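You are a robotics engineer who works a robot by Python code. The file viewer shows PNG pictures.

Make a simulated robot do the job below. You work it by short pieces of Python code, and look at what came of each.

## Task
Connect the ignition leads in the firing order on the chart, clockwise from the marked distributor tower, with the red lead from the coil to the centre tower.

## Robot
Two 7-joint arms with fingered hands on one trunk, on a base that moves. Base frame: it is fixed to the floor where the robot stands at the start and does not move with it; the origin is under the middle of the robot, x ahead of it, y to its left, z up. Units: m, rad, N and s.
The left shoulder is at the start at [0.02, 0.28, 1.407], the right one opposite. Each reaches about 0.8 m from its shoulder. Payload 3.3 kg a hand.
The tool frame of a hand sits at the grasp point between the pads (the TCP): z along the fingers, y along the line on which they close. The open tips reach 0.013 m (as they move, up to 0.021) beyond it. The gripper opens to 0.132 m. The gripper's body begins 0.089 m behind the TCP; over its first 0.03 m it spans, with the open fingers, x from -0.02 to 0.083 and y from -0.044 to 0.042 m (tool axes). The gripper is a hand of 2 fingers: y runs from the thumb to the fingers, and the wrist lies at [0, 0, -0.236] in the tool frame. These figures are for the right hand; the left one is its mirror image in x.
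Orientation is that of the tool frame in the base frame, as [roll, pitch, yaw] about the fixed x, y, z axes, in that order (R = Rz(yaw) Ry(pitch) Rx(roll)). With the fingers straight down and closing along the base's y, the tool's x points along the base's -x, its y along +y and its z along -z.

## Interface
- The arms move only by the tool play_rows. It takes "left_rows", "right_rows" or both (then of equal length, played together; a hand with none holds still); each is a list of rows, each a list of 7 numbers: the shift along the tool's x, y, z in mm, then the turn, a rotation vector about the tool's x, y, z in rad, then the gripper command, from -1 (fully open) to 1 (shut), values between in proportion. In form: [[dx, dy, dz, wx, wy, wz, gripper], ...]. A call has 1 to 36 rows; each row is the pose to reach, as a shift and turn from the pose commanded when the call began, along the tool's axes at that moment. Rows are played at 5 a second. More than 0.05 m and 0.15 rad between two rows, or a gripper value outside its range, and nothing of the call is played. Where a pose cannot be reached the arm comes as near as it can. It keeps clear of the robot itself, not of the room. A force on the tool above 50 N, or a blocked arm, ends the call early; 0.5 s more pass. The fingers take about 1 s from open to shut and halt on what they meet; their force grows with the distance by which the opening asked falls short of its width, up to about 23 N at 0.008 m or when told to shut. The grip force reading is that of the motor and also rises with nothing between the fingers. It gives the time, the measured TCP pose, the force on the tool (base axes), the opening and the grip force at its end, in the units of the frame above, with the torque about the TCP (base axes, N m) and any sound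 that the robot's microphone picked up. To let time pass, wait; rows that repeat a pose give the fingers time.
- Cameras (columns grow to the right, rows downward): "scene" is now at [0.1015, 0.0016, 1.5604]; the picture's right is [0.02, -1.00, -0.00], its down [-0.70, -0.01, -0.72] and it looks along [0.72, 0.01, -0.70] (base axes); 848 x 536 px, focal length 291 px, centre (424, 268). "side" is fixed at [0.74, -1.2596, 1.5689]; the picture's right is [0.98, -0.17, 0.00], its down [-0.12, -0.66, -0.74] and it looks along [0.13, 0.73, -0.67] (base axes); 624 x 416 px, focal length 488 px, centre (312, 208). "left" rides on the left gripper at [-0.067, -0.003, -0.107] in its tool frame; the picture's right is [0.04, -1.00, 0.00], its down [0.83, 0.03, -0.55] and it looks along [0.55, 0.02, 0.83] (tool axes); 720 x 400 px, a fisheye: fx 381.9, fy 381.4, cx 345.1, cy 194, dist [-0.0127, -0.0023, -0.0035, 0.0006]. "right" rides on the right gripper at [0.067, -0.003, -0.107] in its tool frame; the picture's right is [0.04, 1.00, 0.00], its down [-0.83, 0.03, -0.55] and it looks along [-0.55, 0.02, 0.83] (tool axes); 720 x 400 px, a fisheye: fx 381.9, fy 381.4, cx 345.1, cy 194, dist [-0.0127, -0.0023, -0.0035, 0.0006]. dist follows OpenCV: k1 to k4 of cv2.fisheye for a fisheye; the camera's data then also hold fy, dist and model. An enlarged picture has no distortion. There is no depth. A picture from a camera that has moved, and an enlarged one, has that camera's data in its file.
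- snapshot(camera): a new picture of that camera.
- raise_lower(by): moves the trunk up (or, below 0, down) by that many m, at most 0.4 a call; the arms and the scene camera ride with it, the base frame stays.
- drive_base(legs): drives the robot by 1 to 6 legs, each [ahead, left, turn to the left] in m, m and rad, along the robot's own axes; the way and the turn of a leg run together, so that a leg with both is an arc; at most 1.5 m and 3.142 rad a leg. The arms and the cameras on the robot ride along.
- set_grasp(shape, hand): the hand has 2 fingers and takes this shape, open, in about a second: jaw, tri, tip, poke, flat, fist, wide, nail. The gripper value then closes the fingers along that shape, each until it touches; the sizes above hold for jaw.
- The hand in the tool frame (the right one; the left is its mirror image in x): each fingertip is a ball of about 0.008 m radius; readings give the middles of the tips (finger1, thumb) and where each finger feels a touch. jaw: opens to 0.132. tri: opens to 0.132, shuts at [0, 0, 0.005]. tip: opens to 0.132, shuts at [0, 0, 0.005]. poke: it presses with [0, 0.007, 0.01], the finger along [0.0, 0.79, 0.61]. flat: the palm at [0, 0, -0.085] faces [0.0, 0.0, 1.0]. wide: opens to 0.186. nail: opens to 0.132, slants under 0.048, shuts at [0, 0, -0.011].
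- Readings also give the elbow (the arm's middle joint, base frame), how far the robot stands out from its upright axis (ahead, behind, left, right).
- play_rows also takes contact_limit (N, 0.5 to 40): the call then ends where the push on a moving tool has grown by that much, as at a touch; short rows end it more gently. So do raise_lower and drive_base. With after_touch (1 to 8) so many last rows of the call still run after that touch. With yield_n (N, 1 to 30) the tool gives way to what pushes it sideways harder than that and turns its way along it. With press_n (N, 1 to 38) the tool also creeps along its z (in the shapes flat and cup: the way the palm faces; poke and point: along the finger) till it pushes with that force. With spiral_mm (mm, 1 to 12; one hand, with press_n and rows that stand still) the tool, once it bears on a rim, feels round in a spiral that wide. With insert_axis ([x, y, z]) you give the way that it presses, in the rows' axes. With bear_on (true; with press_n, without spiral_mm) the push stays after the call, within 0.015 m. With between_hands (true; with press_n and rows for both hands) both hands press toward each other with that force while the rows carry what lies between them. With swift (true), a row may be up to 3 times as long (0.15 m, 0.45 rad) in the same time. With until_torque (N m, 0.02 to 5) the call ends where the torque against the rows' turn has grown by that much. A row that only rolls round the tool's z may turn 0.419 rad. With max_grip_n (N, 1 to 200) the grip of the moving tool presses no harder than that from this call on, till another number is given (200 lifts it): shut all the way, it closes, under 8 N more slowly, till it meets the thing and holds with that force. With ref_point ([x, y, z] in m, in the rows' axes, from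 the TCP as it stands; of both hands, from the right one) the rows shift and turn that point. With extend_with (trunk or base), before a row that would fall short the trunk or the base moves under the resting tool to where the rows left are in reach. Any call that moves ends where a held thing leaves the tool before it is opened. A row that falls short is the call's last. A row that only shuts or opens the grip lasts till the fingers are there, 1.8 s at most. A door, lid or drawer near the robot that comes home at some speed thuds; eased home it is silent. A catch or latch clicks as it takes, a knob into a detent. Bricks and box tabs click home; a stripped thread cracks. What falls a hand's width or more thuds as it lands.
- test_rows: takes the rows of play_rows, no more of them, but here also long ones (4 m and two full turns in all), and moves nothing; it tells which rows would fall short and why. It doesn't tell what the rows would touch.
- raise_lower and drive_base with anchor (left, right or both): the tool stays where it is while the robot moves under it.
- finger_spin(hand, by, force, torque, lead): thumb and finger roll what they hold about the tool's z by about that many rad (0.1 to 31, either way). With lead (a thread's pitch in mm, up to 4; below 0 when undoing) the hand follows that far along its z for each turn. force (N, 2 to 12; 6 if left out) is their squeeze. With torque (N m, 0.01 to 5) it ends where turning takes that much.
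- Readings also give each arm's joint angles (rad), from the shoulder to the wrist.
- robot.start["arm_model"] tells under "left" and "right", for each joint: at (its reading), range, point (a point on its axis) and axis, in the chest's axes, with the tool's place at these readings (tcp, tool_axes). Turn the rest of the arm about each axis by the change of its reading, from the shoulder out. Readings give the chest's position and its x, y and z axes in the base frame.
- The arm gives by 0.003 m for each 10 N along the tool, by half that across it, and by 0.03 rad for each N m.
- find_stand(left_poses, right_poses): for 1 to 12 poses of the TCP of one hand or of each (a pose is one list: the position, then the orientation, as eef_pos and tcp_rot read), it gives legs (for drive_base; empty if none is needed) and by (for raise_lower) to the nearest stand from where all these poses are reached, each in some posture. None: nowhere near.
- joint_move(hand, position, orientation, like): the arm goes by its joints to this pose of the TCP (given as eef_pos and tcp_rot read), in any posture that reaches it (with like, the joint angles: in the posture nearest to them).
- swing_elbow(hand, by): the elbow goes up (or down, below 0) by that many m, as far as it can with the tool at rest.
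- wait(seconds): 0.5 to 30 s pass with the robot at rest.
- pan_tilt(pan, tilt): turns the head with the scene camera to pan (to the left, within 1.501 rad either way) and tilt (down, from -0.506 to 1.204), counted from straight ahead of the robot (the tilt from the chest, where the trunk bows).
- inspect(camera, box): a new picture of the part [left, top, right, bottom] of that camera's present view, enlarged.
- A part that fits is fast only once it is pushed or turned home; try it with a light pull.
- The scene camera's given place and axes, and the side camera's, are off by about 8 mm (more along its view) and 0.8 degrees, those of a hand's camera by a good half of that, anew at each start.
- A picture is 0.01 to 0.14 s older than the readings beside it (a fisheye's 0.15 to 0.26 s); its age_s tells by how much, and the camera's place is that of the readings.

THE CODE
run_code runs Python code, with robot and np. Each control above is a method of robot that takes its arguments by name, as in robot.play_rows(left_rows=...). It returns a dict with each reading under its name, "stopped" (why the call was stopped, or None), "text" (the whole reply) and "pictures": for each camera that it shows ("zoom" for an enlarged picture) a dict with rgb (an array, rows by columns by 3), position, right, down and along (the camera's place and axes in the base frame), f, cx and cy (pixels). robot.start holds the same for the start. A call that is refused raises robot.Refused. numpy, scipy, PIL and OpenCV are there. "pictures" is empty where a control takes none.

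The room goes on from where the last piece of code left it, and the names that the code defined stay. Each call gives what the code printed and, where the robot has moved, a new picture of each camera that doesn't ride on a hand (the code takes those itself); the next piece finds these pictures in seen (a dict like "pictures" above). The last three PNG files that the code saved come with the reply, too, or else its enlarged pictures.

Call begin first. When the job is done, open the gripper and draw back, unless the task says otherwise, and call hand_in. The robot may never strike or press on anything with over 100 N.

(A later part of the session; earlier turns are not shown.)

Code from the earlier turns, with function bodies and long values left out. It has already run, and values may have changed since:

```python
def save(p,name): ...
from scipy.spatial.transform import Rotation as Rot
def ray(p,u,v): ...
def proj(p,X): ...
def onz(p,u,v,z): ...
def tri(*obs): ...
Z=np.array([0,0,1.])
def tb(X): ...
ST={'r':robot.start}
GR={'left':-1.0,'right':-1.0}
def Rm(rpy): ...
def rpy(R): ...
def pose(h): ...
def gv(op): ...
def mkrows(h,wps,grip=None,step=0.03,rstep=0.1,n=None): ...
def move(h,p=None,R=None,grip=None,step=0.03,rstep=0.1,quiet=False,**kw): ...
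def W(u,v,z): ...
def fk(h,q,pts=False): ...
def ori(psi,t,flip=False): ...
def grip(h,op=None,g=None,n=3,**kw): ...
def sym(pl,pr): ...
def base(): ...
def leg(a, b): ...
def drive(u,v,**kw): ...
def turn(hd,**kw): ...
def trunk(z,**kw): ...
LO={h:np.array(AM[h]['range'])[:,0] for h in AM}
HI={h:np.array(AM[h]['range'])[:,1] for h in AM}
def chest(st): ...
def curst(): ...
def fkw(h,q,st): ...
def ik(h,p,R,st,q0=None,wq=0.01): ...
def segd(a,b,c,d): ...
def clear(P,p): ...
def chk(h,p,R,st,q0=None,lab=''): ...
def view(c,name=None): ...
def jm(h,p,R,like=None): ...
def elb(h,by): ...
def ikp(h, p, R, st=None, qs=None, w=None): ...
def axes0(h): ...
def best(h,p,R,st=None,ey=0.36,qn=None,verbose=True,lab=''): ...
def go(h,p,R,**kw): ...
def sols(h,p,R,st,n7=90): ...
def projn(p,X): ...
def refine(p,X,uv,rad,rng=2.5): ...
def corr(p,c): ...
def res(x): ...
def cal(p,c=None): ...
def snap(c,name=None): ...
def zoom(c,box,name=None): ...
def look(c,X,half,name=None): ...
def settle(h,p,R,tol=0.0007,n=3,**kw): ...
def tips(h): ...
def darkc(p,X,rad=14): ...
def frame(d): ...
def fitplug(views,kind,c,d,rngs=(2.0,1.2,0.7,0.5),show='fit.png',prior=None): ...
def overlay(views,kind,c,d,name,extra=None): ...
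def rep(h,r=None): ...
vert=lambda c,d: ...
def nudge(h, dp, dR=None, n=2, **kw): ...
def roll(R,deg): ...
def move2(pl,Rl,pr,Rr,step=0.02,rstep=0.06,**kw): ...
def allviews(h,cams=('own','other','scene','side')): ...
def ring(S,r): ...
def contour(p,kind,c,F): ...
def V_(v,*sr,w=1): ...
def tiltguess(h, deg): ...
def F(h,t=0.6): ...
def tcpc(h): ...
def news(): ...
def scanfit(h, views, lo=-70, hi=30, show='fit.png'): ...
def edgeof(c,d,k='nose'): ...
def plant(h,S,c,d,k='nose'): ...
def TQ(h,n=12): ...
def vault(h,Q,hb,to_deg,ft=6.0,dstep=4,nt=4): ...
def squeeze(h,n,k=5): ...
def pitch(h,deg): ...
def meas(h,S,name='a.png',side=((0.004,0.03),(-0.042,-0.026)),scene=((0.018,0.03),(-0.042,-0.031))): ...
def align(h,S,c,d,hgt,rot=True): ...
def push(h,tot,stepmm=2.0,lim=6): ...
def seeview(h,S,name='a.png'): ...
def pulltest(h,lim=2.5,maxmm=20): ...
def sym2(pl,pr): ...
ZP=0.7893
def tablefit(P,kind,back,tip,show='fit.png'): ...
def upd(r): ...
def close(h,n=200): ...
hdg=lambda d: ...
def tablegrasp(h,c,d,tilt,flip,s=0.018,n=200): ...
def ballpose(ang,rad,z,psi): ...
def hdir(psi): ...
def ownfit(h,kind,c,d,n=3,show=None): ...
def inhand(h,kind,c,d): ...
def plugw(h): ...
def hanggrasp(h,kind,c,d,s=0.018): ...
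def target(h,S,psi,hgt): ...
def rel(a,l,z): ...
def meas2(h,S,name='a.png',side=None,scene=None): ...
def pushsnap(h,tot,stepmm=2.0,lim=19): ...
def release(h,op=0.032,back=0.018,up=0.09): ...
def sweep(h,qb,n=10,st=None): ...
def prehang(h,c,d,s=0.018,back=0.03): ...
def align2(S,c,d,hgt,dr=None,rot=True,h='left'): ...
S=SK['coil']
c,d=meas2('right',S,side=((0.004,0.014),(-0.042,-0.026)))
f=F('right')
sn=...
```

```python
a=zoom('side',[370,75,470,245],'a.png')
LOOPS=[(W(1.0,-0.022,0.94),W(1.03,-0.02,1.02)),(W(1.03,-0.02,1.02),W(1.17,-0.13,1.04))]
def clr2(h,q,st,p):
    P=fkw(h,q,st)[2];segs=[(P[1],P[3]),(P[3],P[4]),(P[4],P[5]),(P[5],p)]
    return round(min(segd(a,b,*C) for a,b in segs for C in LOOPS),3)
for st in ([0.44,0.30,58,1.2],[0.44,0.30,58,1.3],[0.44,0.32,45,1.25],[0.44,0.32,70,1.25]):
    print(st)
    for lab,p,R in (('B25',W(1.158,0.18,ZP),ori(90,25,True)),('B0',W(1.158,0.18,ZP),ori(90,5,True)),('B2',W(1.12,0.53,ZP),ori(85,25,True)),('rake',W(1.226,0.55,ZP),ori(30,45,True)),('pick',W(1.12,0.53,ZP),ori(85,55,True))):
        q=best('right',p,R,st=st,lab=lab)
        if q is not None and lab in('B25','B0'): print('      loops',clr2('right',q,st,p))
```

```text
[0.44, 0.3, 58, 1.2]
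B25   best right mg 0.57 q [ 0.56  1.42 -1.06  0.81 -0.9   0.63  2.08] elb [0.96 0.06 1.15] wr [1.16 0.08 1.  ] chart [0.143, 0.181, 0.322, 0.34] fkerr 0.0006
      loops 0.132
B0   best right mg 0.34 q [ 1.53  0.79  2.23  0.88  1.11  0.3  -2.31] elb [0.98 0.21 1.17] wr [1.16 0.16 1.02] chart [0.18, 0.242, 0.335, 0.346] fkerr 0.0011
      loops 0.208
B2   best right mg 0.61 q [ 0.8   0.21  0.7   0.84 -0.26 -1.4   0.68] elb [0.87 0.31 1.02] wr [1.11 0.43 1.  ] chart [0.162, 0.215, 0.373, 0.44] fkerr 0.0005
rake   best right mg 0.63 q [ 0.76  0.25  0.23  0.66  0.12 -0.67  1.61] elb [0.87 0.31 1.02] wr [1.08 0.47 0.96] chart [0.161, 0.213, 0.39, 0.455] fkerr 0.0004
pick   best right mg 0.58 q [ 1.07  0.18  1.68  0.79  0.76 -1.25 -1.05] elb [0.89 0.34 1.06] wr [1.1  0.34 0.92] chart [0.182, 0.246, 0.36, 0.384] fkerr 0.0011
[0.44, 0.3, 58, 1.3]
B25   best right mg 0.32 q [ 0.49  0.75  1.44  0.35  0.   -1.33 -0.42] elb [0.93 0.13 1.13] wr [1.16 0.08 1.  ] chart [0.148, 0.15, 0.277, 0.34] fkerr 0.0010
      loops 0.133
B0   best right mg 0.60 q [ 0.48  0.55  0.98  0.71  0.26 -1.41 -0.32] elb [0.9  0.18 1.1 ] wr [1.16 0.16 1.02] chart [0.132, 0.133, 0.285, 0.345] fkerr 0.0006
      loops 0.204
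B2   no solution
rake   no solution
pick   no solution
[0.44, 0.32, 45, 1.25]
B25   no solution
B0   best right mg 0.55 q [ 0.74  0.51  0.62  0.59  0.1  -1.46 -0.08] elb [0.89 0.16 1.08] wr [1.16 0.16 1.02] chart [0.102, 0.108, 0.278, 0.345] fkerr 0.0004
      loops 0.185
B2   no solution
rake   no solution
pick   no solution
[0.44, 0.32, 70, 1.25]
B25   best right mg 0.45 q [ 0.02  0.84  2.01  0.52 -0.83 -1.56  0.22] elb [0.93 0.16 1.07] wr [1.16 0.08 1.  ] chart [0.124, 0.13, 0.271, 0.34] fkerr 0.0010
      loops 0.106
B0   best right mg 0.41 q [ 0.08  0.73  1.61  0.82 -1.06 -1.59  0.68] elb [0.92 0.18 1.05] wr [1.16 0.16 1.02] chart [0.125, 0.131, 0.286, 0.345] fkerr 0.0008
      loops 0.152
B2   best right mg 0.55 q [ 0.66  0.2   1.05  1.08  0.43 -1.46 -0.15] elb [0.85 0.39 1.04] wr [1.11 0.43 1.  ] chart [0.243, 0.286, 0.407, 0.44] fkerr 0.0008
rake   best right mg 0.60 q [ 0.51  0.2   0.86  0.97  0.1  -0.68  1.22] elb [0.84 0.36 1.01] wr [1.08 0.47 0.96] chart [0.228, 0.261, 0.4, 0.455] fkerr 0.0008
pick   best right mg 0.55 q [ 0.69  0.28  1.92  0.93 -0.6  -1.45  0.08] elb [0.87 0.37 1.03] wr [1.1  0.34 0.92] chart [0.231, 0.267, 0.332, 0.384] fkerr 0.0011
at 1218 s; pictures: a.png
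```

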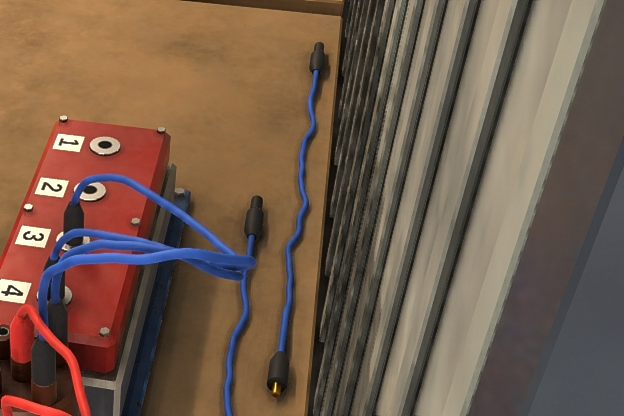

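```python
for st in ([0.455,0.2,-30,1.2],[0.455,0.28,-40,1.2],[0.455,0.28,-25,1.2],[0.455,0.28,-55,1.2],[0.455,0.28,-40,1.25]):
    print(st)
    for lab,p,R in (('B35',W(1.158,0.18,ZP),ori(-90,35,False)),('B35 end',W(1.12,0.53,ZP),ori(-90,35,False)),('B20',W(1.158,0.18,ZP),ori(-90,20,False)),('B20 end',W(1.12,0.53,ZP),ori(-90,20,False)),('B35f',W(1.158,0.18,ZP),ori(-90,35,True)),('B35f end',W(1.12,0.53,ZP),ori(-90,35,True))):
        q=best('left',p,R,st=st,lab=lab)
```

```text
[0.455, 0.2, -30, 1.2]
B35   no solution
B35 end   no solution
B20   no solution
B20 end   no solution
B35f   no solution
B35f end   no solution
[0.455, 0.28, -40, 1.2]
B35   no solution
B35 end   best left mg 0.54 q [ 1.12  1.19 -2.    0.58 -0.43  1.11  2.25] elb [0.91 0.61 1.13] wr [1.12 0.67 0.98] chart [0.444, 0.521, 0.6, 0.575] fkerr 0.0009
B20   no solution
B20 end   best left mg 0.35 q [ 0.85  0.62  0.79  0.54  1.12 -1.65 -1.35] elb [0.91 0.51 1.07] wr [1.12 0.61 1.01] chart [0.402, 0.415, 0.525, 0.57] fkerr 0.0008
B35f   no solution
B35f end   best left mg 0.55 q [ 1.12  1.19 -2.    0.58 -0.42  1.11 -0.88] elb [0.91 0.61 1.13] wr [1.12 0.67 0.98] chart [0.444, 0.521, 0.601, 0.575] fkerr 0.0012
[0.455, 0.28, -25, 1.2]
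B35   no solution
B35 end   no solution
B20   no solution
B20 end   no solution
B35f   no solution
B35f end   no solution
[0.455, 0.28, -55, 1.2]
B35   best left mg 0.54 q [ 0.95  0.31  1.09  0.74  0.92 -1.46 -0.92] elb [0.92 0.3  1.05] wr [1.16 0.32 0.98] chart [0.222, 0.222, 0.343, 0.395] fkerr 0.0011
B35 end   best left mg 0.56 q [-0.35  1.39 -0.37  0.6  -0.82  1.07  1.81] elb [0.93 0.58 1.13] wr [1.12 0.67 0.98] chart [0.38, 0.503, 0.605, 0.575] fkerr 0.0006
B20   best left mg 0.55 q [ 0.94  0.29  0.73  0.7   0.92 -1.46 -0.65] elb [0.91 0.29 1.05] wr [1.16 0.26 1.01] chart [0.21, 0.21, 0.309, 0.374] fkerr 0.0009
B20 end   best left mg 0.60 q [ 1.11  1.68 -1.96  1.1  -0.57  0.69  2.21] elb [0.93 0.6  1.19] wr [1.12 0.61 1.01] chart [0.38, 0.533, 0.566, 0.57] fkerr 0.0007
B35f   best left mg 0.54 q [ 0.95  0.31  1.1   0.74  0.93 -1.46  2.21] elb [0.92 0.3  1.05] wr [1.16 0.32 0.98] chart [0.223, 0.223, 0.343, 0.395] fkerr 0.0009
B35f end   best left mg 0.56 q [-0.31  1.41 -1.14  0.6   0.81  1.07  0.02] elb [0.92 0.59 1.13] wr [1.12 0.67 0.98] chart [0.38, 0.51, 0.63, 0.575] fkerr 0.0012
[0.455, 0.28, -40, 1.25]
B35   no solution
B35 end   no solution
B20   no solution
B20 end   best left mg 0.50 q [ 0.77  0.58  0.99  0.53  0.71 -1.51 -1.05] elb [0.9  0.51 1.09] wr [1.12 0.61 1.01] chart [0.411, 0.417, 0.524, 0.57] fkerr 0.0009
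B35f   no solution
B35f end   no solution
at 1218 s; pictures: none, as the robot has not moved
```

```python
for st in ([0.455,0.28,-65,1.2],[0.455,0.25,-70,1.2],[0.455,0.25,-70,1.25]):
    print(st)
    for v_ in (0.18,0.35,0.53):
      for t in (20,30):
        so=sols('left',W(1.158 if v_<0.2 else 1.13,v_,ZP),ori(-90,t,False),st)
        so=[s for s in so if s[0][1]>0.5 and s[0][2]<-0.5]
        if so:
            s=max(so,key=lambda s:s[1]);print('  v',v_,'t',t,'mg %.2f'%s[1],s[0].round(2),tb(s[3]).round(2),len(so))
        else: print('  v',v_,t,'none')
print(LO['left'],HI['left'])
```

```text
[0.455, 0.28, -65, 1.2]
  v 0.18 t 20 mg 0.50 [ 0.99  1.27 -1.3   1.04 -0.97  0.22  2.48] [1.   0.4  1.14] 23
  v 0.18 t 30 mg 0.59 [ 0.52  1.32 -0.81  1.09 -0.84  0.29  2.41] [1.   0.44 1.13] 20
  v 0.35 t 20 mg 0.52 [ 1.31  1.74 -1.98  1.41 -0.64  0.37  2.48] [0.97 0.53 1.19] 35
  v 0.35 t 30 mg 0.44 [ 1.25  1.77 -2.12  1.37 -0.29  0.55  2.55] [0.97 0.53 1.2 ] 38
  v 0.53 t 20 mg 0.24 [-0.18  1.5  -2.02  0.66  1.23  0.54 -2.75] [0.97 0.52 1.16] 67
  v 0.53 t 30 mg 0.06 [ 2.9   2.17 -0.71  0.33 -1.   -1.72  0.18] [0.92 0.54 1.06] 3
[0.455, 0.25, -70, 1.2]
  v 0.18 t 20 mg 0.45 [ 0.17  1.49 -0.62  1.23 -0.83  0.28  2.55] [1.01 0.4  1.16] 5
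  v 0.18 t 30 mg 0.29 [ 1.49  1.6  -2.24  1.29 -0.36  0.45  2.71] [1.   0.41 1.18] 4
  v 0.35 t 20 mg 0.51 [ 1.18  1.9  -2.05  1.42 -0.45  0.47  2.48] [0.97 0.49 1.21] 37
  v 0.35 t 30 mg 0.35 [ 2.02  2.1  -2.21  1.14 -1.08  0.4   1.91] [0.94 0.52 1.13] 43
  v 0.53 t 20 mg 0.30 [ 2.64  2.2  -0.65  0.33 -1.07 -1.63  0.25] [0.92 0.5  1.07] 16
  v 0.53 t 30 mg 0.26 [ 2.7   2.18 -0.57  0.35 -0.4  -1.73 -0.42] [0.93 0.49 1.07] 23
[0.455, 0.25, -70, 1.25]
  v 0.18 t 20 mg 0.60 [ 0.22  1.32 -0.62  1.03 -0.86  0.23  2.38] [1.   0.38 1.17] 18
  v 0.18 t 30 mg 0.52 [-0.09  1.36 -0.51  1.08 -0.53  0.43  2.48] [1.   0.4  1.17] 16
  v 0.35 t 20 mg 0.26 [ 1.05  1.71 -2.3   1.3  -0.01  0.5   2.71] [0.99 0.45 1.24] 43
  v 0.35 t 30 mg 0.20 [ 2.45  2.14 -2.37  0.79 -1.25  0.23  1.58] [0.94 0.48 1.13] 22
  v 0.53 t 20 mg 0.25 [ 2.71  2.24 -0.81  0.29 -0.67 -1.48 -0.12] [0.92 0.49 1.11] 21
  v 0.53 30 none
[-1.1519 -0.4014 -2.5656  0.0349 -1.4661 -2.0071 -3.002 ] [2.9671 2.5656 2.5656 2.5133 1.4661 2.0071 3.002 ]
at 1218 s; pictures: none, as the robot has not moved
```

```python
move2(W(0.86,0.14,1.20),ori(-30,28,True),W(0.90,-0.42,1.25),ori(20,55,False));news()
drive(0.28,-0.16);drive(0.28,0.28);turn(-58);drive(0.44,0.28)
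rep('left');rep('right');news()
upd(robot.pan_tilt(pan=0.8,tilt=0.85))
st=curst();st[3]=1.2
best('left',W(1.158,0.18,ZP),ori(-90,25,True),st=st,qn=ST['r']['left_joint angles'])
```

```text
left t 1220.0 tb [0.8586 0.1416 1.199 ] z_t [ 0.41 -0.24 -0.88] F [-0.9 -0.   0.5] op 0.0287 gf 0.1 elb [0.605 0.371 1.463] q [ 2.2   1.15 -1.98  2.22 -1.13  0.04  0.59] STOP: None
right t 1220.0 tb [ 0.8996 -0.4205  1.2502] z_t [ 0.77  0.28 -0.58] F [0.1 0.6 0.2] op 0.0291 gf 0.0 elb [ 0.594 -0.7    1.424] q [ 1.82  1.14 -1.61  2.39 -0.96 -0.5   0.74] STOP: None
base [ 0.2822 -0.1609 -2.0888] stop None
base [ 0.2709  0.2788 -1.2867] stop None
base [  0.2757   0.2787 -58.4679] stop None
base [  0.4425   0.2776 -58.3533] stop None
left t 1228.9 tb [0.9169 0.1013 1.1986] z_t [ 0.02 -0.47 -0.88] F [-0.6 -0.2 -0.7] op 0.0287 gf 0.0 elb [0.969 0.438 1.462] q [ 2.2   1.15 -1.98  2.22 -1.13  0.04  0.59] STOP: None
right t 1228.9 tb [ 0.4718 -0.2399  1.249 ] z_t [ 0.66 -0.49 -0.58] F [ 0.9  0.7 -0.5] op 0.0291 gf 0.0 elb [ 0.073 -0.138  1.423] q [ 1.82  1.14 -1.61  2.38 -0.96 -0.5   0.74] STOP: None
   best left mg 0.59 q [ 1.37  1.06 -1.97  0.88 -0.64  0.51 -0.48] elb [0.98 0.4  1.15] wr [1.16 0.28 1.  ] chart [0.332, 0.347, 0.365, 0.381] fkerr 0.0013
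at 1230 s; pictures: scene, side
```

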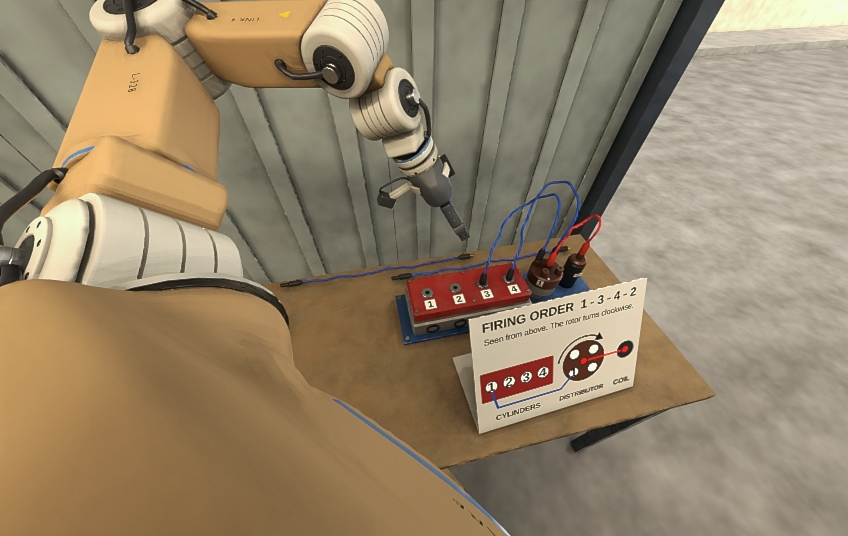

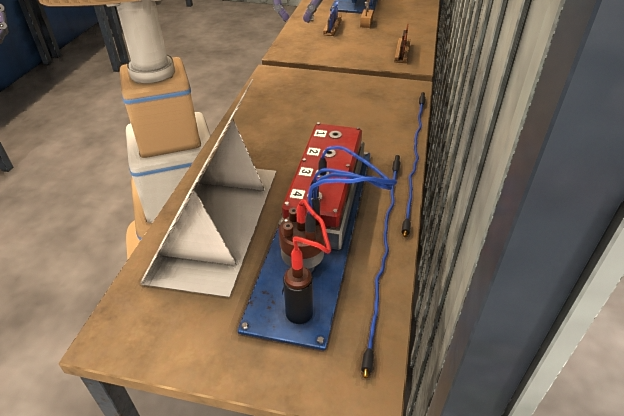

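```python
RB=ori(-90,28,True)
move('left',W(1.12,0.24,1.15),RB,contact_limit=6);news()
trunk(1.2);rep('left');rep('right')
move('left',W(1.155,0.19,0.845),RB,step=0.02,contact_limit=4);news()
F('left',1.0)
Pc=snap('left','a.png')
```

```text
left t 1240.8 tb [1.1231 0.2381 1.1495] z_t [-0.   -0.47 -0.88] F [0.2 0.3 0.1] op 0.0287 gf 0.1 elb [0.963 0.514 1.403] q [ 2.08  1.47 -1.99  1.39 -1.25  0.32 -0.57] STOP: None
chest [0.5141, 0.0774, 1.2007] stop None
left t 1243.9 tb [1.1192 0.2403 0.9619] z_t [ 0.   -0.47 -0.88] F [-0.8 -0.2  0.6] op 0.0287 gf 0.1 elb [0.966 0.511 1.195] q [ 1.26  1.48 -1.03  1.38 -1.38  0.23 -0.62] STOP: None
right t 1243.9 tb [ 0.4709 -0.2394  1.06  ] z_t [ 0.66 -0.48 -0.57] F [0.7 0.6 0.4] op 0.0291 gf 0.1 elb [ 0.085 -0.152  1.177] q [ 1.36  1.09 -0.97  2.4  -1.26 -0.51  0.75] STOP: None
left t 1249.7 tb [1.1547 0.1904 0.8442] z_t [-0.   -0.46 -0.89] F [-0.3 -0.5  0.5] op 0.0287 gf 0.0 elb [0.98  0.432 1.149] q [ 1.13  1.17 -1.17  0.91 -1.12  0.25 -0.84] STOP: None
at 1251 s; pictures: scene, side, a.png
```

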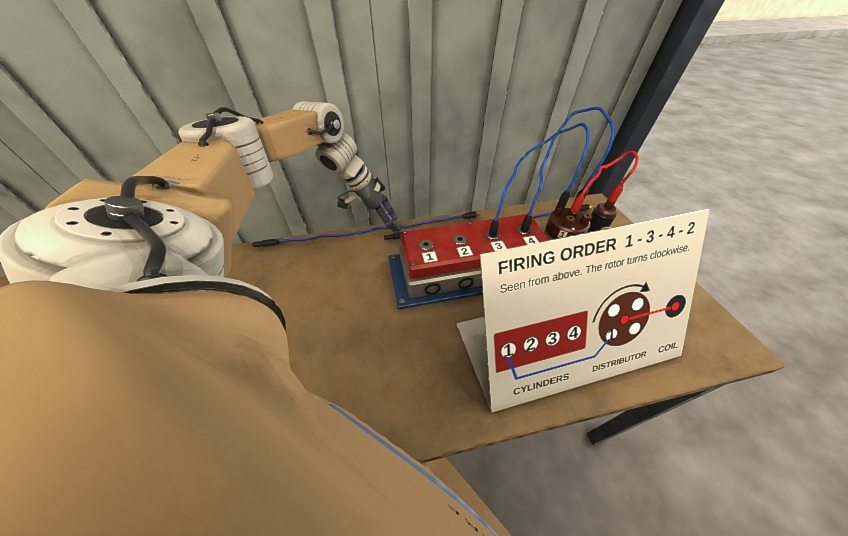

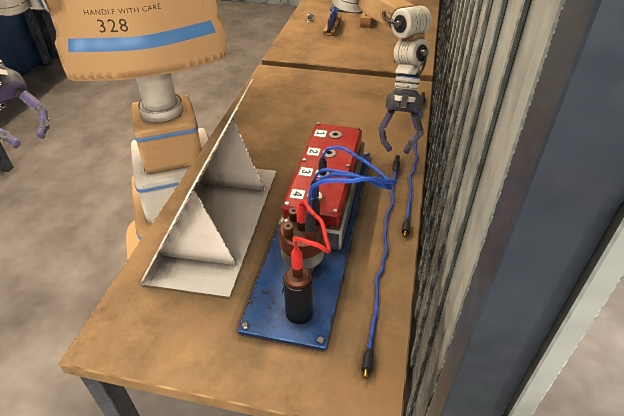

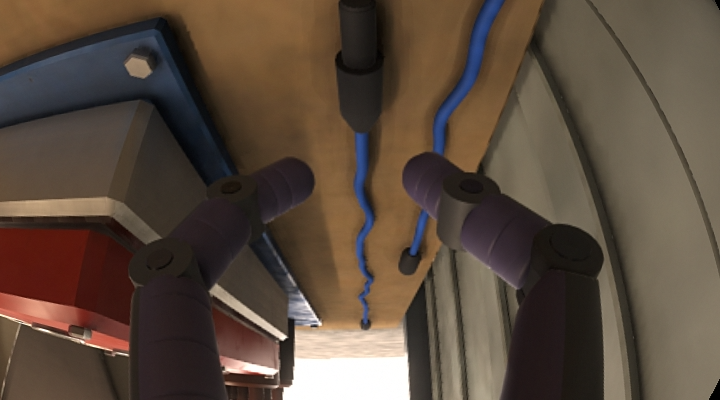

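```python
bk=onz(Pc,361,130,ZP);fc=onz(Pc,359,60,ZP);print(tb(bk),tb(fc))
d=(fc-bk)/np.linalg.norm(fc-bk);c=bk+d*0.0415
c,d=fitplug([Pc],'nose',c,d,rngs=(3,2,1.2,.7,.5),prior=lambda c,d:np.array([(c[2]-ZP)*1000*2,d[2]*60]),show='fit.png');print(hdg(d))
def tempgrasp(h,c,d,R,s=0.016,n=12):
    P=c-d*s;P[2]=ZP;T=P-R[:,2]*0.0045
    grip(h,0.032)
    move(h,T+Z*0.02,R,step=0.015,rstep=0.06,quiet=True);upd(robot.wait(seconds=0.5))
    e=T+Z*0.02-tcpc(h);Rr=pose(h)[1];nudge(h,e,Rot.from_matrix(R@Rr.T).as_rotvec());upd(robot.wait(seconds=0.5))
    r=nudge(h,-Z*0.024,n=10,contact_limit=2.5);print('stop',r['stopped'] and 'contact',r.get(h+'_touch'),'err',tb(T-tcpc(h))*1000);news()
    close(h,n)
tempgrasp('left',c,d,ori(hdg(d)-180,28,True))
a=snap('left','a.png')
```

```text
[1.1593 0.1499 0.7893] [1.1587 0.1953 0.7893]
fit nose face [1.1586 0.1963 0.7895] dir [-0.014  1.    -0.004] med res mm 0.11
90.80366573463023
stop contact None err [ 1.2793  1.9901 -3.0482]
   NEWS (1256.7, "stopped in row 10 (left hand): the force on the tool changed by as much as was asked; the commanded pose now lies on the row's line, as far along as the tool got")
left t 1258.9 tb [1.1579 0.1805 0.7952] z_t [ 0.01 -0.46 -0.89] F [-0.6 -0.1 -0.7] op 0.0197 gf 12.2 elb [0.974 0.402 1.123] q [ 1.06  1.06 -1.2   0.75 -1.01  0.28 -0.88] STOP: None
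   >> left_mean force: [0.0, 0.01, -0.03]
   touch [[0.0001, 0.0073, 0.0037], [-0.0005, -0.0107, 0.0039]] tips [[0.0001, 0.0134, 0.0037], [-0.0006, -0.0169, 0.0029]]
at 1259 s; pictures: scene, side, fit.png, a.png
```

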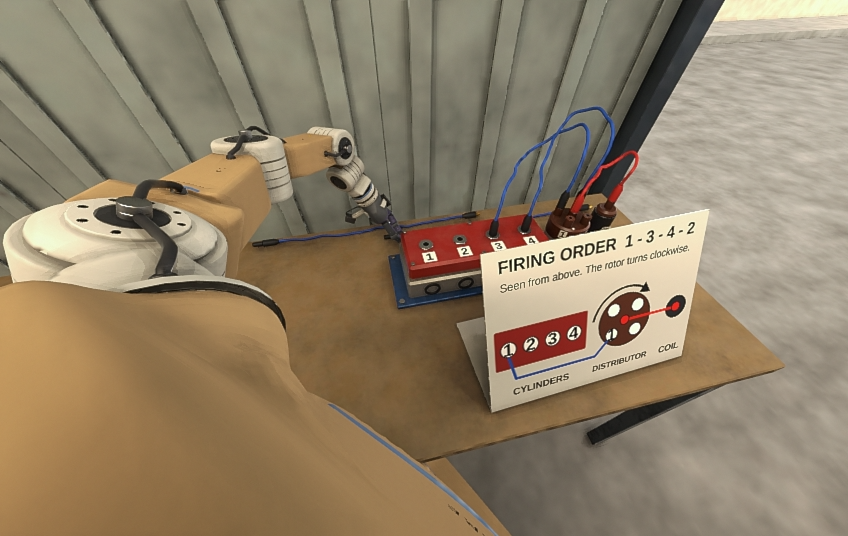

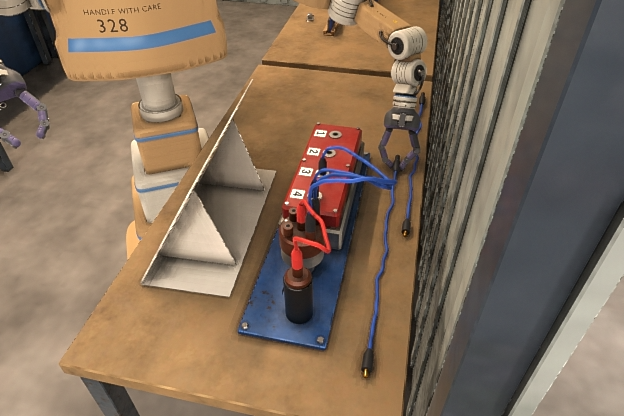

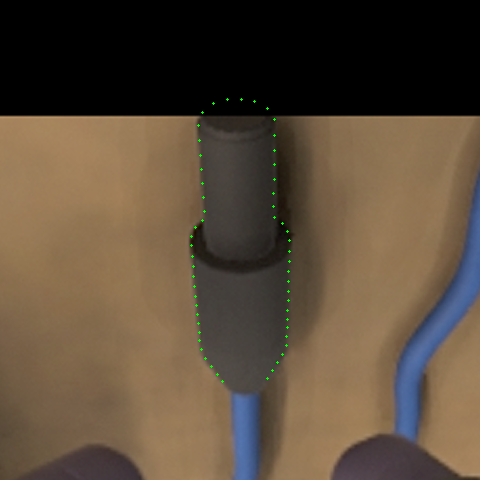

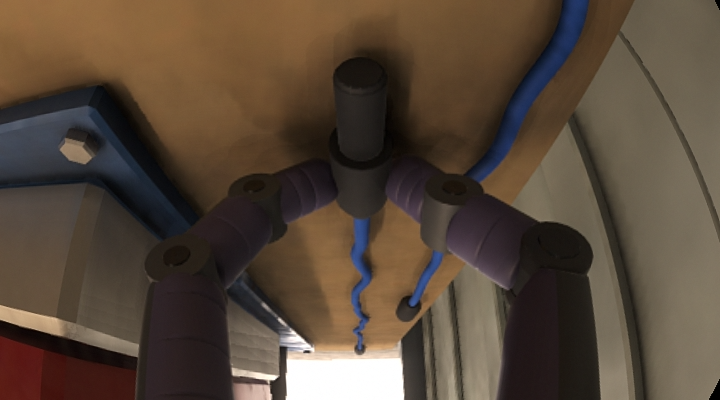

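```python
nudge('left',Z*0.012,n=3)
R=pose('left')[1]
print(robot.test_rows(left_rows=mkrows('left',[(W(1.145,0.33,0.807),R),(W(1.11,0.52,0.807),ori(-85,28,True))],step=0.02))['text'])
move('left',W(1.145,0.33,0.807),None,step=0.02,contact_limit=4);news()
```

```text
every row is in reach
left fingertips at the last pose, as now bent (base frame): [[1.211, 0.045, 0.802], [1.24, 0.036, 0.803]]
left t 1266.4 tb [1.144  0.3307 0.8046] z_t [ 0.01 -0.46 -0.89] F [ 0.1  0.  -0.1] op 0.0193 gf 12.0 elb [0.955 0.525 1.168] q [ 0.62  1.51 -1.12  1.17 -0.71  0.5  -0.74] STOP: None
at 1266 s; pictures: scene, side
```

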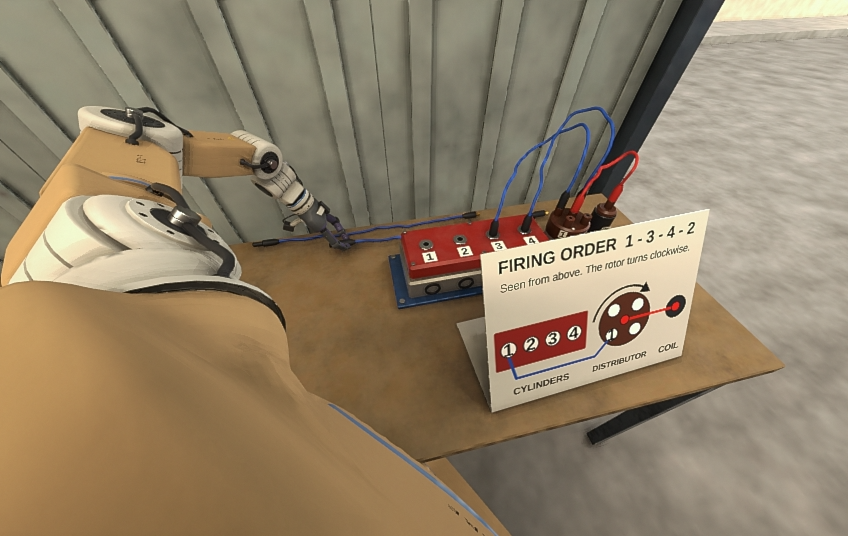

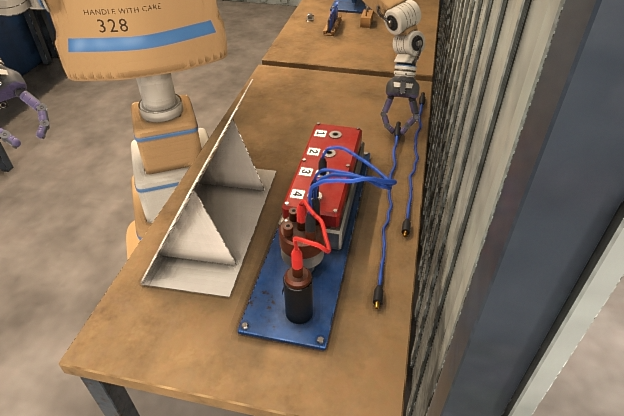

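```python
move('left',W(1.075,0.43,0.805),ori(-90,25,True),step=0.02,contact_limit=4);news()
move('left',W(1.095,0.53,0.805),ori(-97,25,True),step=0.02,contact_limit=4);news()
r=nudge('left',-Z*0.014,n=7,contact_limit=2);print(r['stopped'])
def letgo(h,op=0.032):
    g1=gv(op);rows=[[0,0,0,0,0,0,float(g)] for g in np.linspace(gv(0.014),g1,5)]+[[0,0,0,0,0,0,g1]]*3
    GR[h]=g1;upd(robot.play_rows(**{h+'_rows':rows}))
letgo('left');nudge('left',Z*0.06,n=4);rep('left');news()
Pc=snap('left','a.png')
```

```text
left t 1271.9 tb [1.0753 0.4286 0.8062] z_t [ 0.   -0.43 -0.9 ] F [ 0.3 -0.7 -1.2] op 0.0193 gf 12.0 elb [0.928 0.57  1.242] q [ 0.46  1.83 -1.51  1.54 -0.12  0.51 -0.52] STOP: None
left t 1276.4 tb [1.0942 0.5298 0.8062] z_t [-0.06 -0.42 -0.91] F [ 0.1  0.  -1.4] op 0.0183 gf 12.3 elb [0.93  0.574 1.214] q [ 0.52  1.74 -1.88  1.1   0.22  0.9  -0.55] STOP: None
stopped in row 7 (left hand): the force on the tool changed by as much as was asked; the commanded pose now lies on the row's line, as far along as the tool got
left t 1282.0 tb [1.0939 0.5323 0.8539] z_t [-0.05 -0.42 -0.91] F [ 0.5 -0.4 -0.7] op 0.0334 gf 0.0 elb [0.923 0.576 1.256] q [ 0.4   1.89 -1.7   1.23  0.13  0.92 -0.59] STOP: None
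   NEWS (1278.4, "stopped in row 7 (left hand): the force on the tool changed by as much as was asked; the commanded pose now lies on the row's line, as far along as the tool got")
at 1282 s; pictures: scene, side, a.png
```

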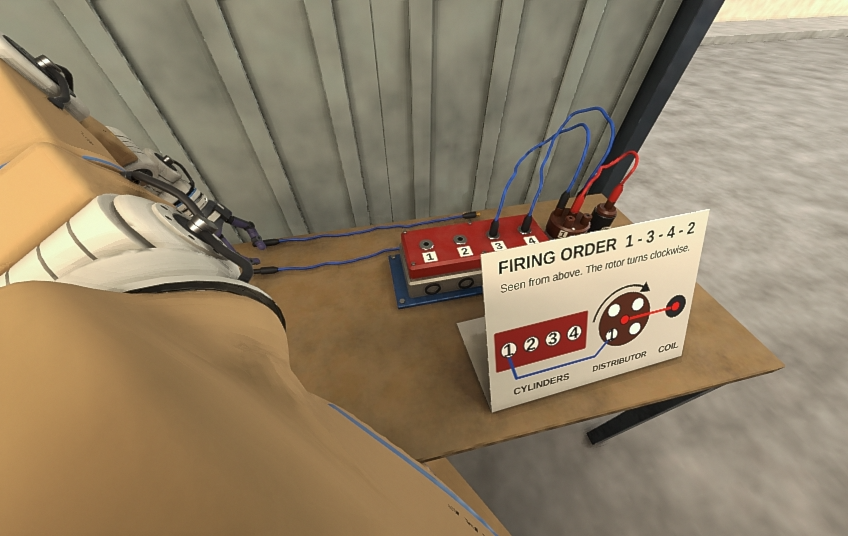

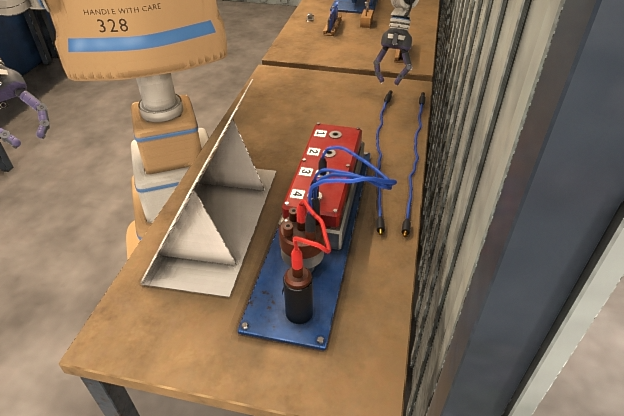

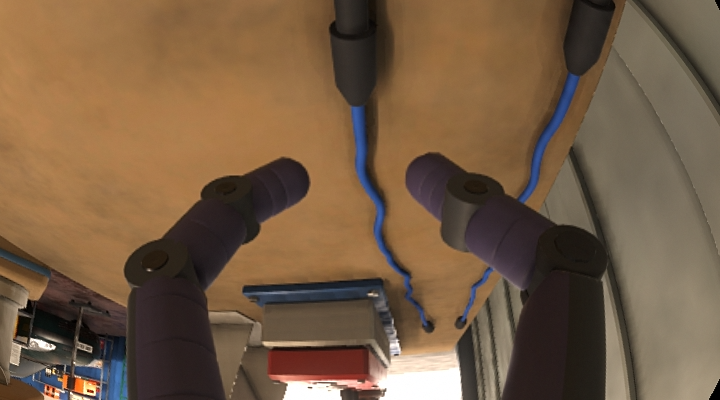

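```python
bk=onz(Pc,574,73,ZP);fc=onz(Pc,593,3,ZP);print('C',tb(bk),tb(fc))
bk2=onz(Pc,357,104,ZP);fc2=onz(Pc,353,30,ZP);print('B',tb(bk2),tb(fc2),hdg(fc2-bk2))
for px in ((625,3),(600,75),(572,140)): print('edge',tb(onz(Pc,*px,0.78)))
for psi,t in ((-8,35),(-8,25),(-20,35)):
    best('left',W(1.228,0.55,0.795),ori(psi,t,True),qn=ST['r']['left_joint angles'])
print(robot.test_rows(left_rows=mkrows('left',[(W(1.16,0.55,0.88),ori(-8,30,True)),(W(1.228,0.55,0.83),ori(-8,30,True)),(W(1.228,0.55,0.793),ori(-8,30,True)),(W(1.18,0.55,0.793),ori(-8,30,True))],step=0.04,rstep=0.15))['text'])
```

```text
C [1.2035 0.5138 0.7893] [1.2025 0.5558 0.7893]
B [1.0932 0.5029 0.7893] [1.0977 0.5462 0.7893] 84.09231854556583
edge [1.2286 0.5521 0.78  ]
edge [1.2285 0.5038 0.78  ]
edge [1.2283 0.4457 0.78  ]
   best left mg 0.86 q [ 0.38  1.71 -1.64  1.29  0.1  -0.04  0.82] elb [0.94 0.56 1.21] wr [1.09 0.57 0.99] chart [0.368, 0.506, 0.529, 0.543] fkerr 0.0008
   best left mg 0.89 q [ 0.45  1.68 -1.5   1.13 -0.22  0.2   0.72] elb [0.94 0.56 1.2 ] wr [1.13 0.56 1.01] chart [0.368, 0.501, 0.532, 0.556] fkerr 0.0008
   best left mg 0.81 q [ 0.37  1.67 -1.76  1.16  0.31  0.13  0.72] elb [0.94 0.56 1.2 ] wr [1.1  0.6  0.99] chart [0.368, 0.505, 0.555, 0.57] fkerr 0.0009
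every row is in reach
left fingertips at the last pose, as now bent (base frame): [[1.291, 0.019, 0.789], [1.315, 0.06, 0.79]]
at 1282 s; pictures: scene, side
```

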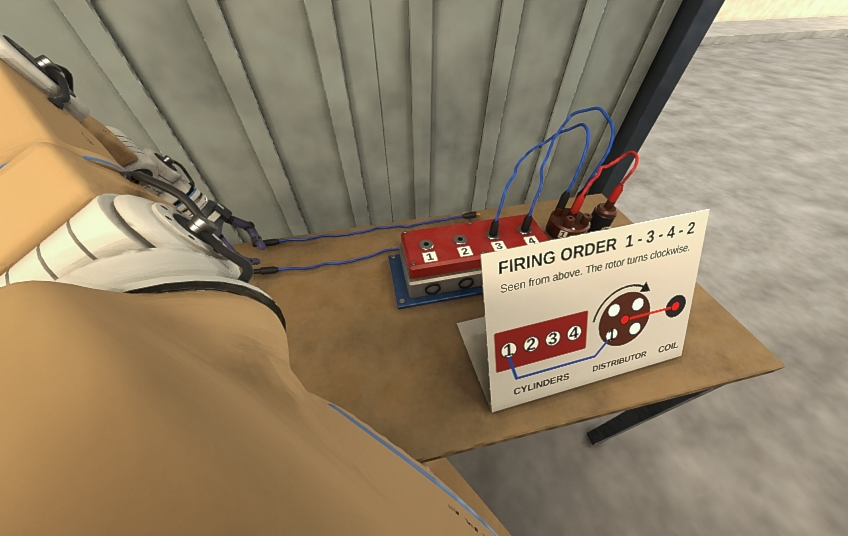

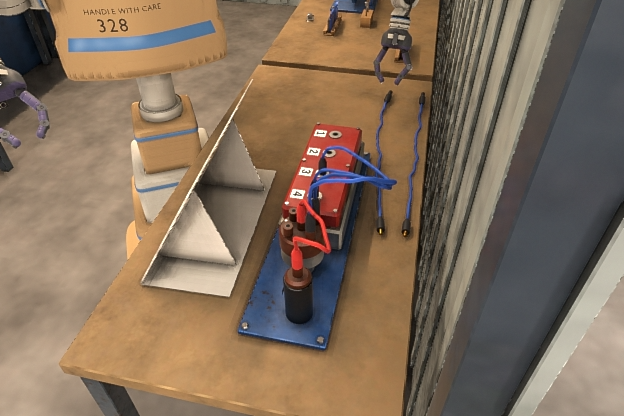

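```python
Rk=ori(-6,22,True)
nudge('left',Z*0.03,n=2);grip('left',0.004,n=6)
move('left',W(1.16,0.54,0.87),Rk,step=0.02,rstep=0.08,contact_limit=5);news()
move('left',W(1.224,0.54,0.825),Rk,step=0.01,contact_limit=2.5);news()
F('left');print('tips',[tb(t) for t in tips('left')],tb(tcpc('left')))
Pc=snap('left','a.png');b=look('side',W(1.21,0.54,0.81),30,'b.png')
```

```text
left t 1290.0 tb [1.1581 0.5396 0.8697] z_t [ 0.37 -0.04 -0.93] F [ 0.3 -0.1 -0.3] op 0.0033 gf 0.0 elb [0.895 0.598 1.284] q [ 0.64  2.02 -1.46  1.64 -0.47  0.06  0.75] STOP: None
left t 1293.8 tb [1.2237 0.5402 0.8247] z_t [ 0.37 -0.05 -0.93] F [ 0.   0.  -0.1] op 0.0033 gf 0.1 elb [0.937 0.562 1.217] q [ 0.59  1.74 -1.42  1.18 -0.47  0.21  0.65] STOP: None
tips [array([1.2248, 0.5305, 0.8201]), array([1.2274, 0.5513, 0.8208])] [1.226  0.5372 0.8257]
at 1294 s; pictures: scene, side, a.png, b.png
```

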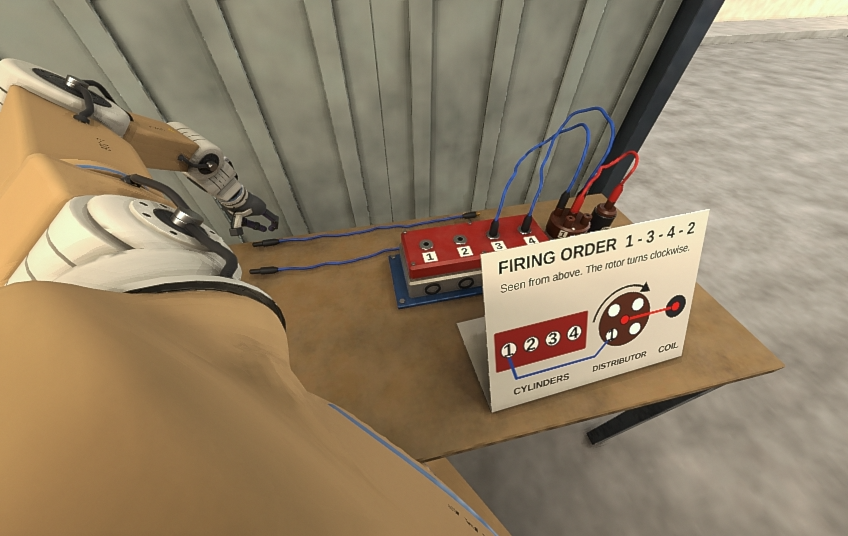

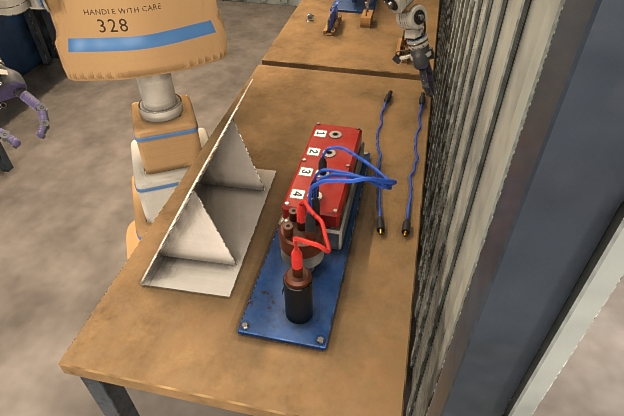

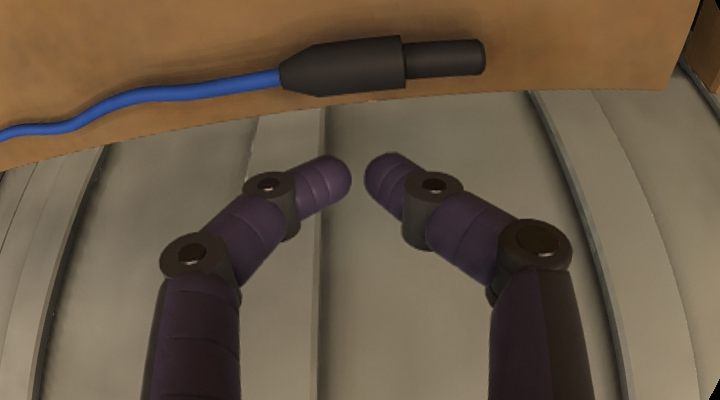

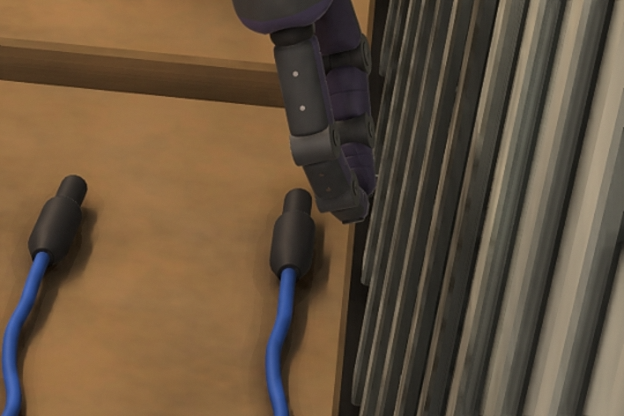

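```python
r=nudge('left',-Z*0.028,n=10,contact_limit=2);print(r['stopped'],tb(tcpc('left')))
if r['stopped']: nudge('left',Z*0.003,n=2)
r=nudge('left',W(-0.046,0,0),n=14,contact_limit=3);print(r['stopped'],tb(tcpc('left')))
F('left',1.0)
nudge('left',W(0.006,0,0.002),n=2);nudge('left',Z*0.05,n=4);F('left',1.0);news()
Pc=snap('left','a.png');b=look('side',W(1.16,0.45,0.79),45,'b.png')
```

```text
None [1.2259 0.5378 0.7978]
stopped in row 6 (left hand): the force on the tool changed by as much as was asked; the commanded pose now lies on the row's line, as far along as the tool got [1.2138 0.5377 0.7977]
   NEWS (1298.4, "stopped in row 6 (left hand): the force on the tool changed by as much as was asked; the commanded pose now lies on the row's line, as far along as the tool got")
at 1302 s; pictures: scene, side, a.png, b.png
```

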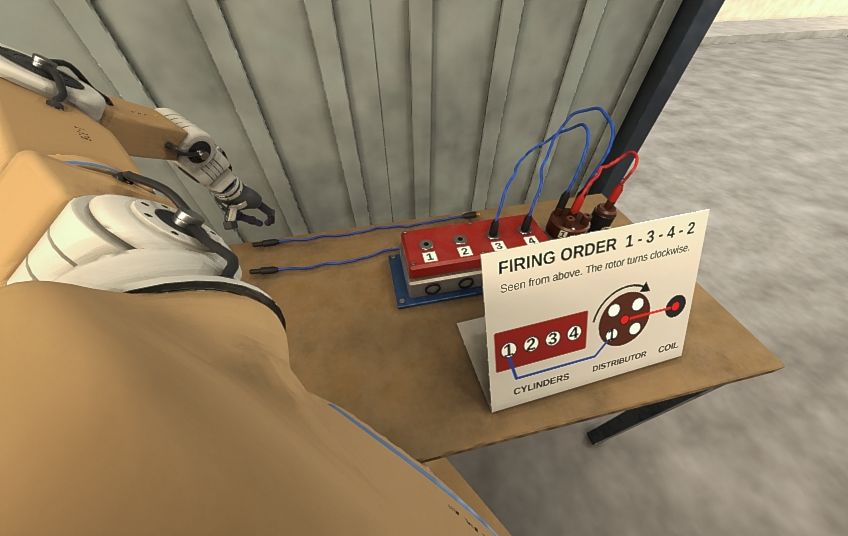

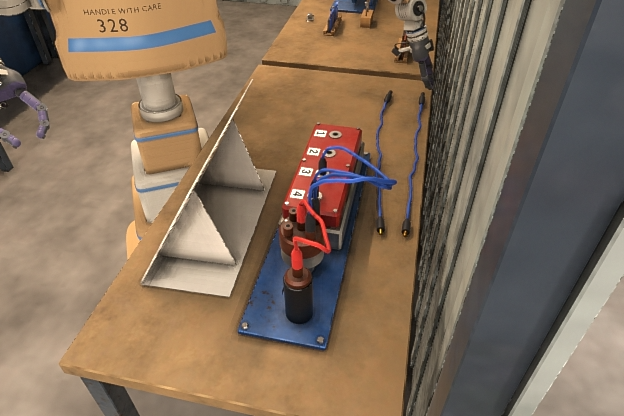

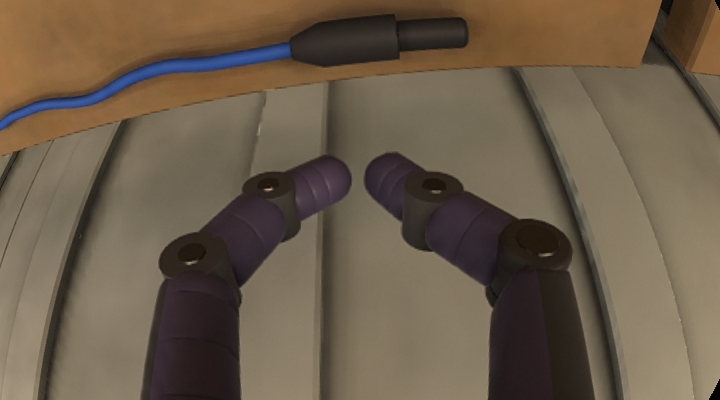

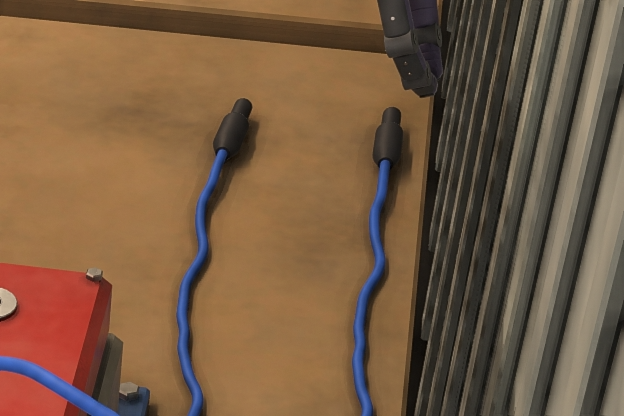

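```python
c,d=tablefit(Pc,'nose',(291,50),(467,31))
vm=tb(c)[1]-0.020
grip('left',0.052,n=6)
Rk=ori(-4,18,True)
move('left',W(1.2215,vm,0.82),Rk,step=0.01,rstep=0.05,contact_limit=2.5);F('left');print([tb(t) for t in tips('left')])
r=nudge('left',-Z*0.031,n=12,contact_limit=2);print(r['stopped'],[tb(t) for t in tips('left')],F('left'))
nudge('left',Z*0.002,n=2);print(F('left'))
r=nudge('left',W(-0.05,0,0.002),n=16,contact_limit=3);print(r['stopped'],tb(tcpc('left')),F('left',1.0))
Pc=snap('left','a.png');b=look('side',W(1.16,0.5,0.79),35,'b.png');news()
```

```text
len 0.07081058186105613
fit nose face [1.2029 0.5572 0.7893] dir [-0.002  1.    -0.001] med res mm 0.05
heading 90.1038655813139
left t 1306.1 tb [1.2222 0.5368 0.8195] z_t [ 0.31 -0.02 -0.95] F [0.  0.4 0.3] op 0.0518 gf 0.1 elb [0.942 0.549 1.206] q [ 0.55  1.67 -1.28  1.07 -0.63  0.25  0.6 ] STOP: None
[array([1.2207, 0.5025, 0.8147]), array([1.2259, 0.5706, 0.8144])]
stopped in row 12 (left hand): the force on the tool changed by as much as was asked; the commanded pose now lies on the row's line, as far along as the tool got [array([1.2206, 0.5023, 0.7907]), array([1.2259, 0.5704, 0.7905])] [-0.37  0.18  0.23]
[ 0.21 -0.15  0.02]
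None [1.1725 0.5365 0.7991] [0.06 0.09 0.13]
   NEWS (1309.6, "stopped in row 12 (left hand): the force on the tool changed by as much as was asked; the commanded pose now lies on the row's line, as far along as the tool got")
at 1316 s; pictures: scene, side, fit.png, a.png, b.png
```

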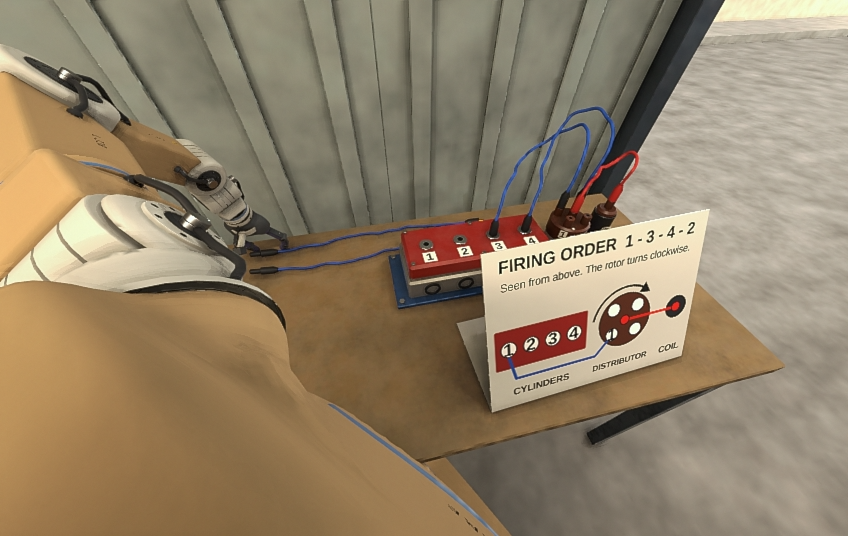

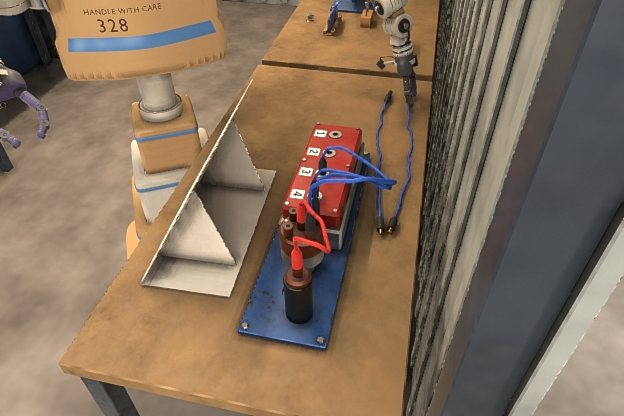

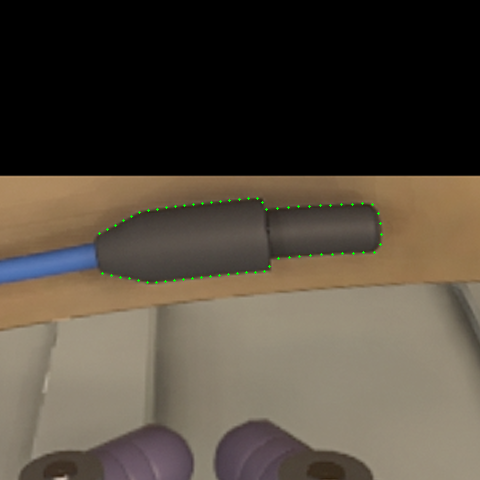

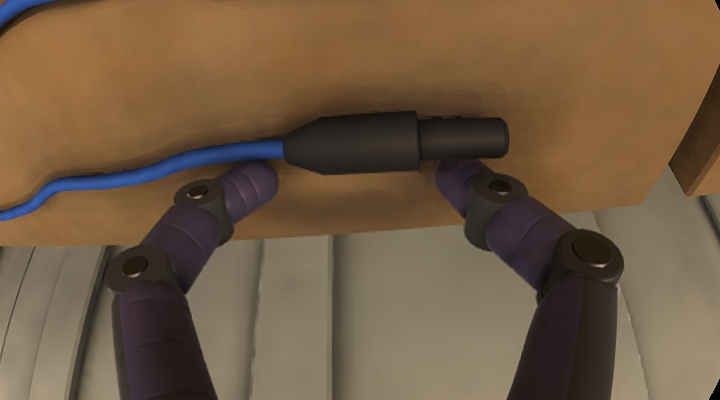

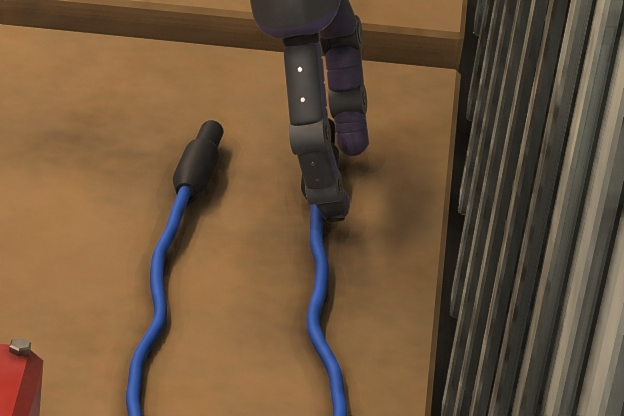

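```python
nudge('left',W(0.004,0,0.003),n=2);nudge('left',Z*0.06,n=5);F('left',1.5);news()
Pc=snap('left','a.png');b=zoom('side',[340,80,460,250],'b.png')
move('left',W(1.08,0.45,1.0),ori(-60,30,True),contact_limit=6);news()
trunk(1.36);rep('left');rep('right')
```

```text
left t 1327.5 tb [1.0815 0.451  1.0002] z_t [ 0.25 -0.43 -0.87] F [-0.7  0.3 -0.2] op 0.052 gf 0.1 elb [0.818 0.604 1.373] q [ 0.59  2.43 -1.37  1.94 -0.2   0.51  0.04] STOP: None
chest [0.5129, 0.0817, 1.3571] stop None
left t 1330.1 tb [1.0799 0.4502 1.16  ] z_t [ 0.25 -0.43 -0.87] F [-0.   0.1 -0.7] op 0.052 gf 0.1 elb [0.811 0.62  1.513] q [ 0.67  2.4  -1.32  1.94 -0.36  0.49  0.  ] STOP: None
right t 1330.1 tb [ 0.4712 -0.2392  1.219 ] z_t [ 0.66 -0.48 -0.58] F [ 0.5  0.1 -0.3] op 0.0291 gf 0.0 elb [ 0.096 -0.153  1.315] q [ 1.19  1.01 -0.75  2.38 -1.39 -0.51  0.73] STOP: None
at 1330 s; pictures: scene, side, a.png, b.png
```

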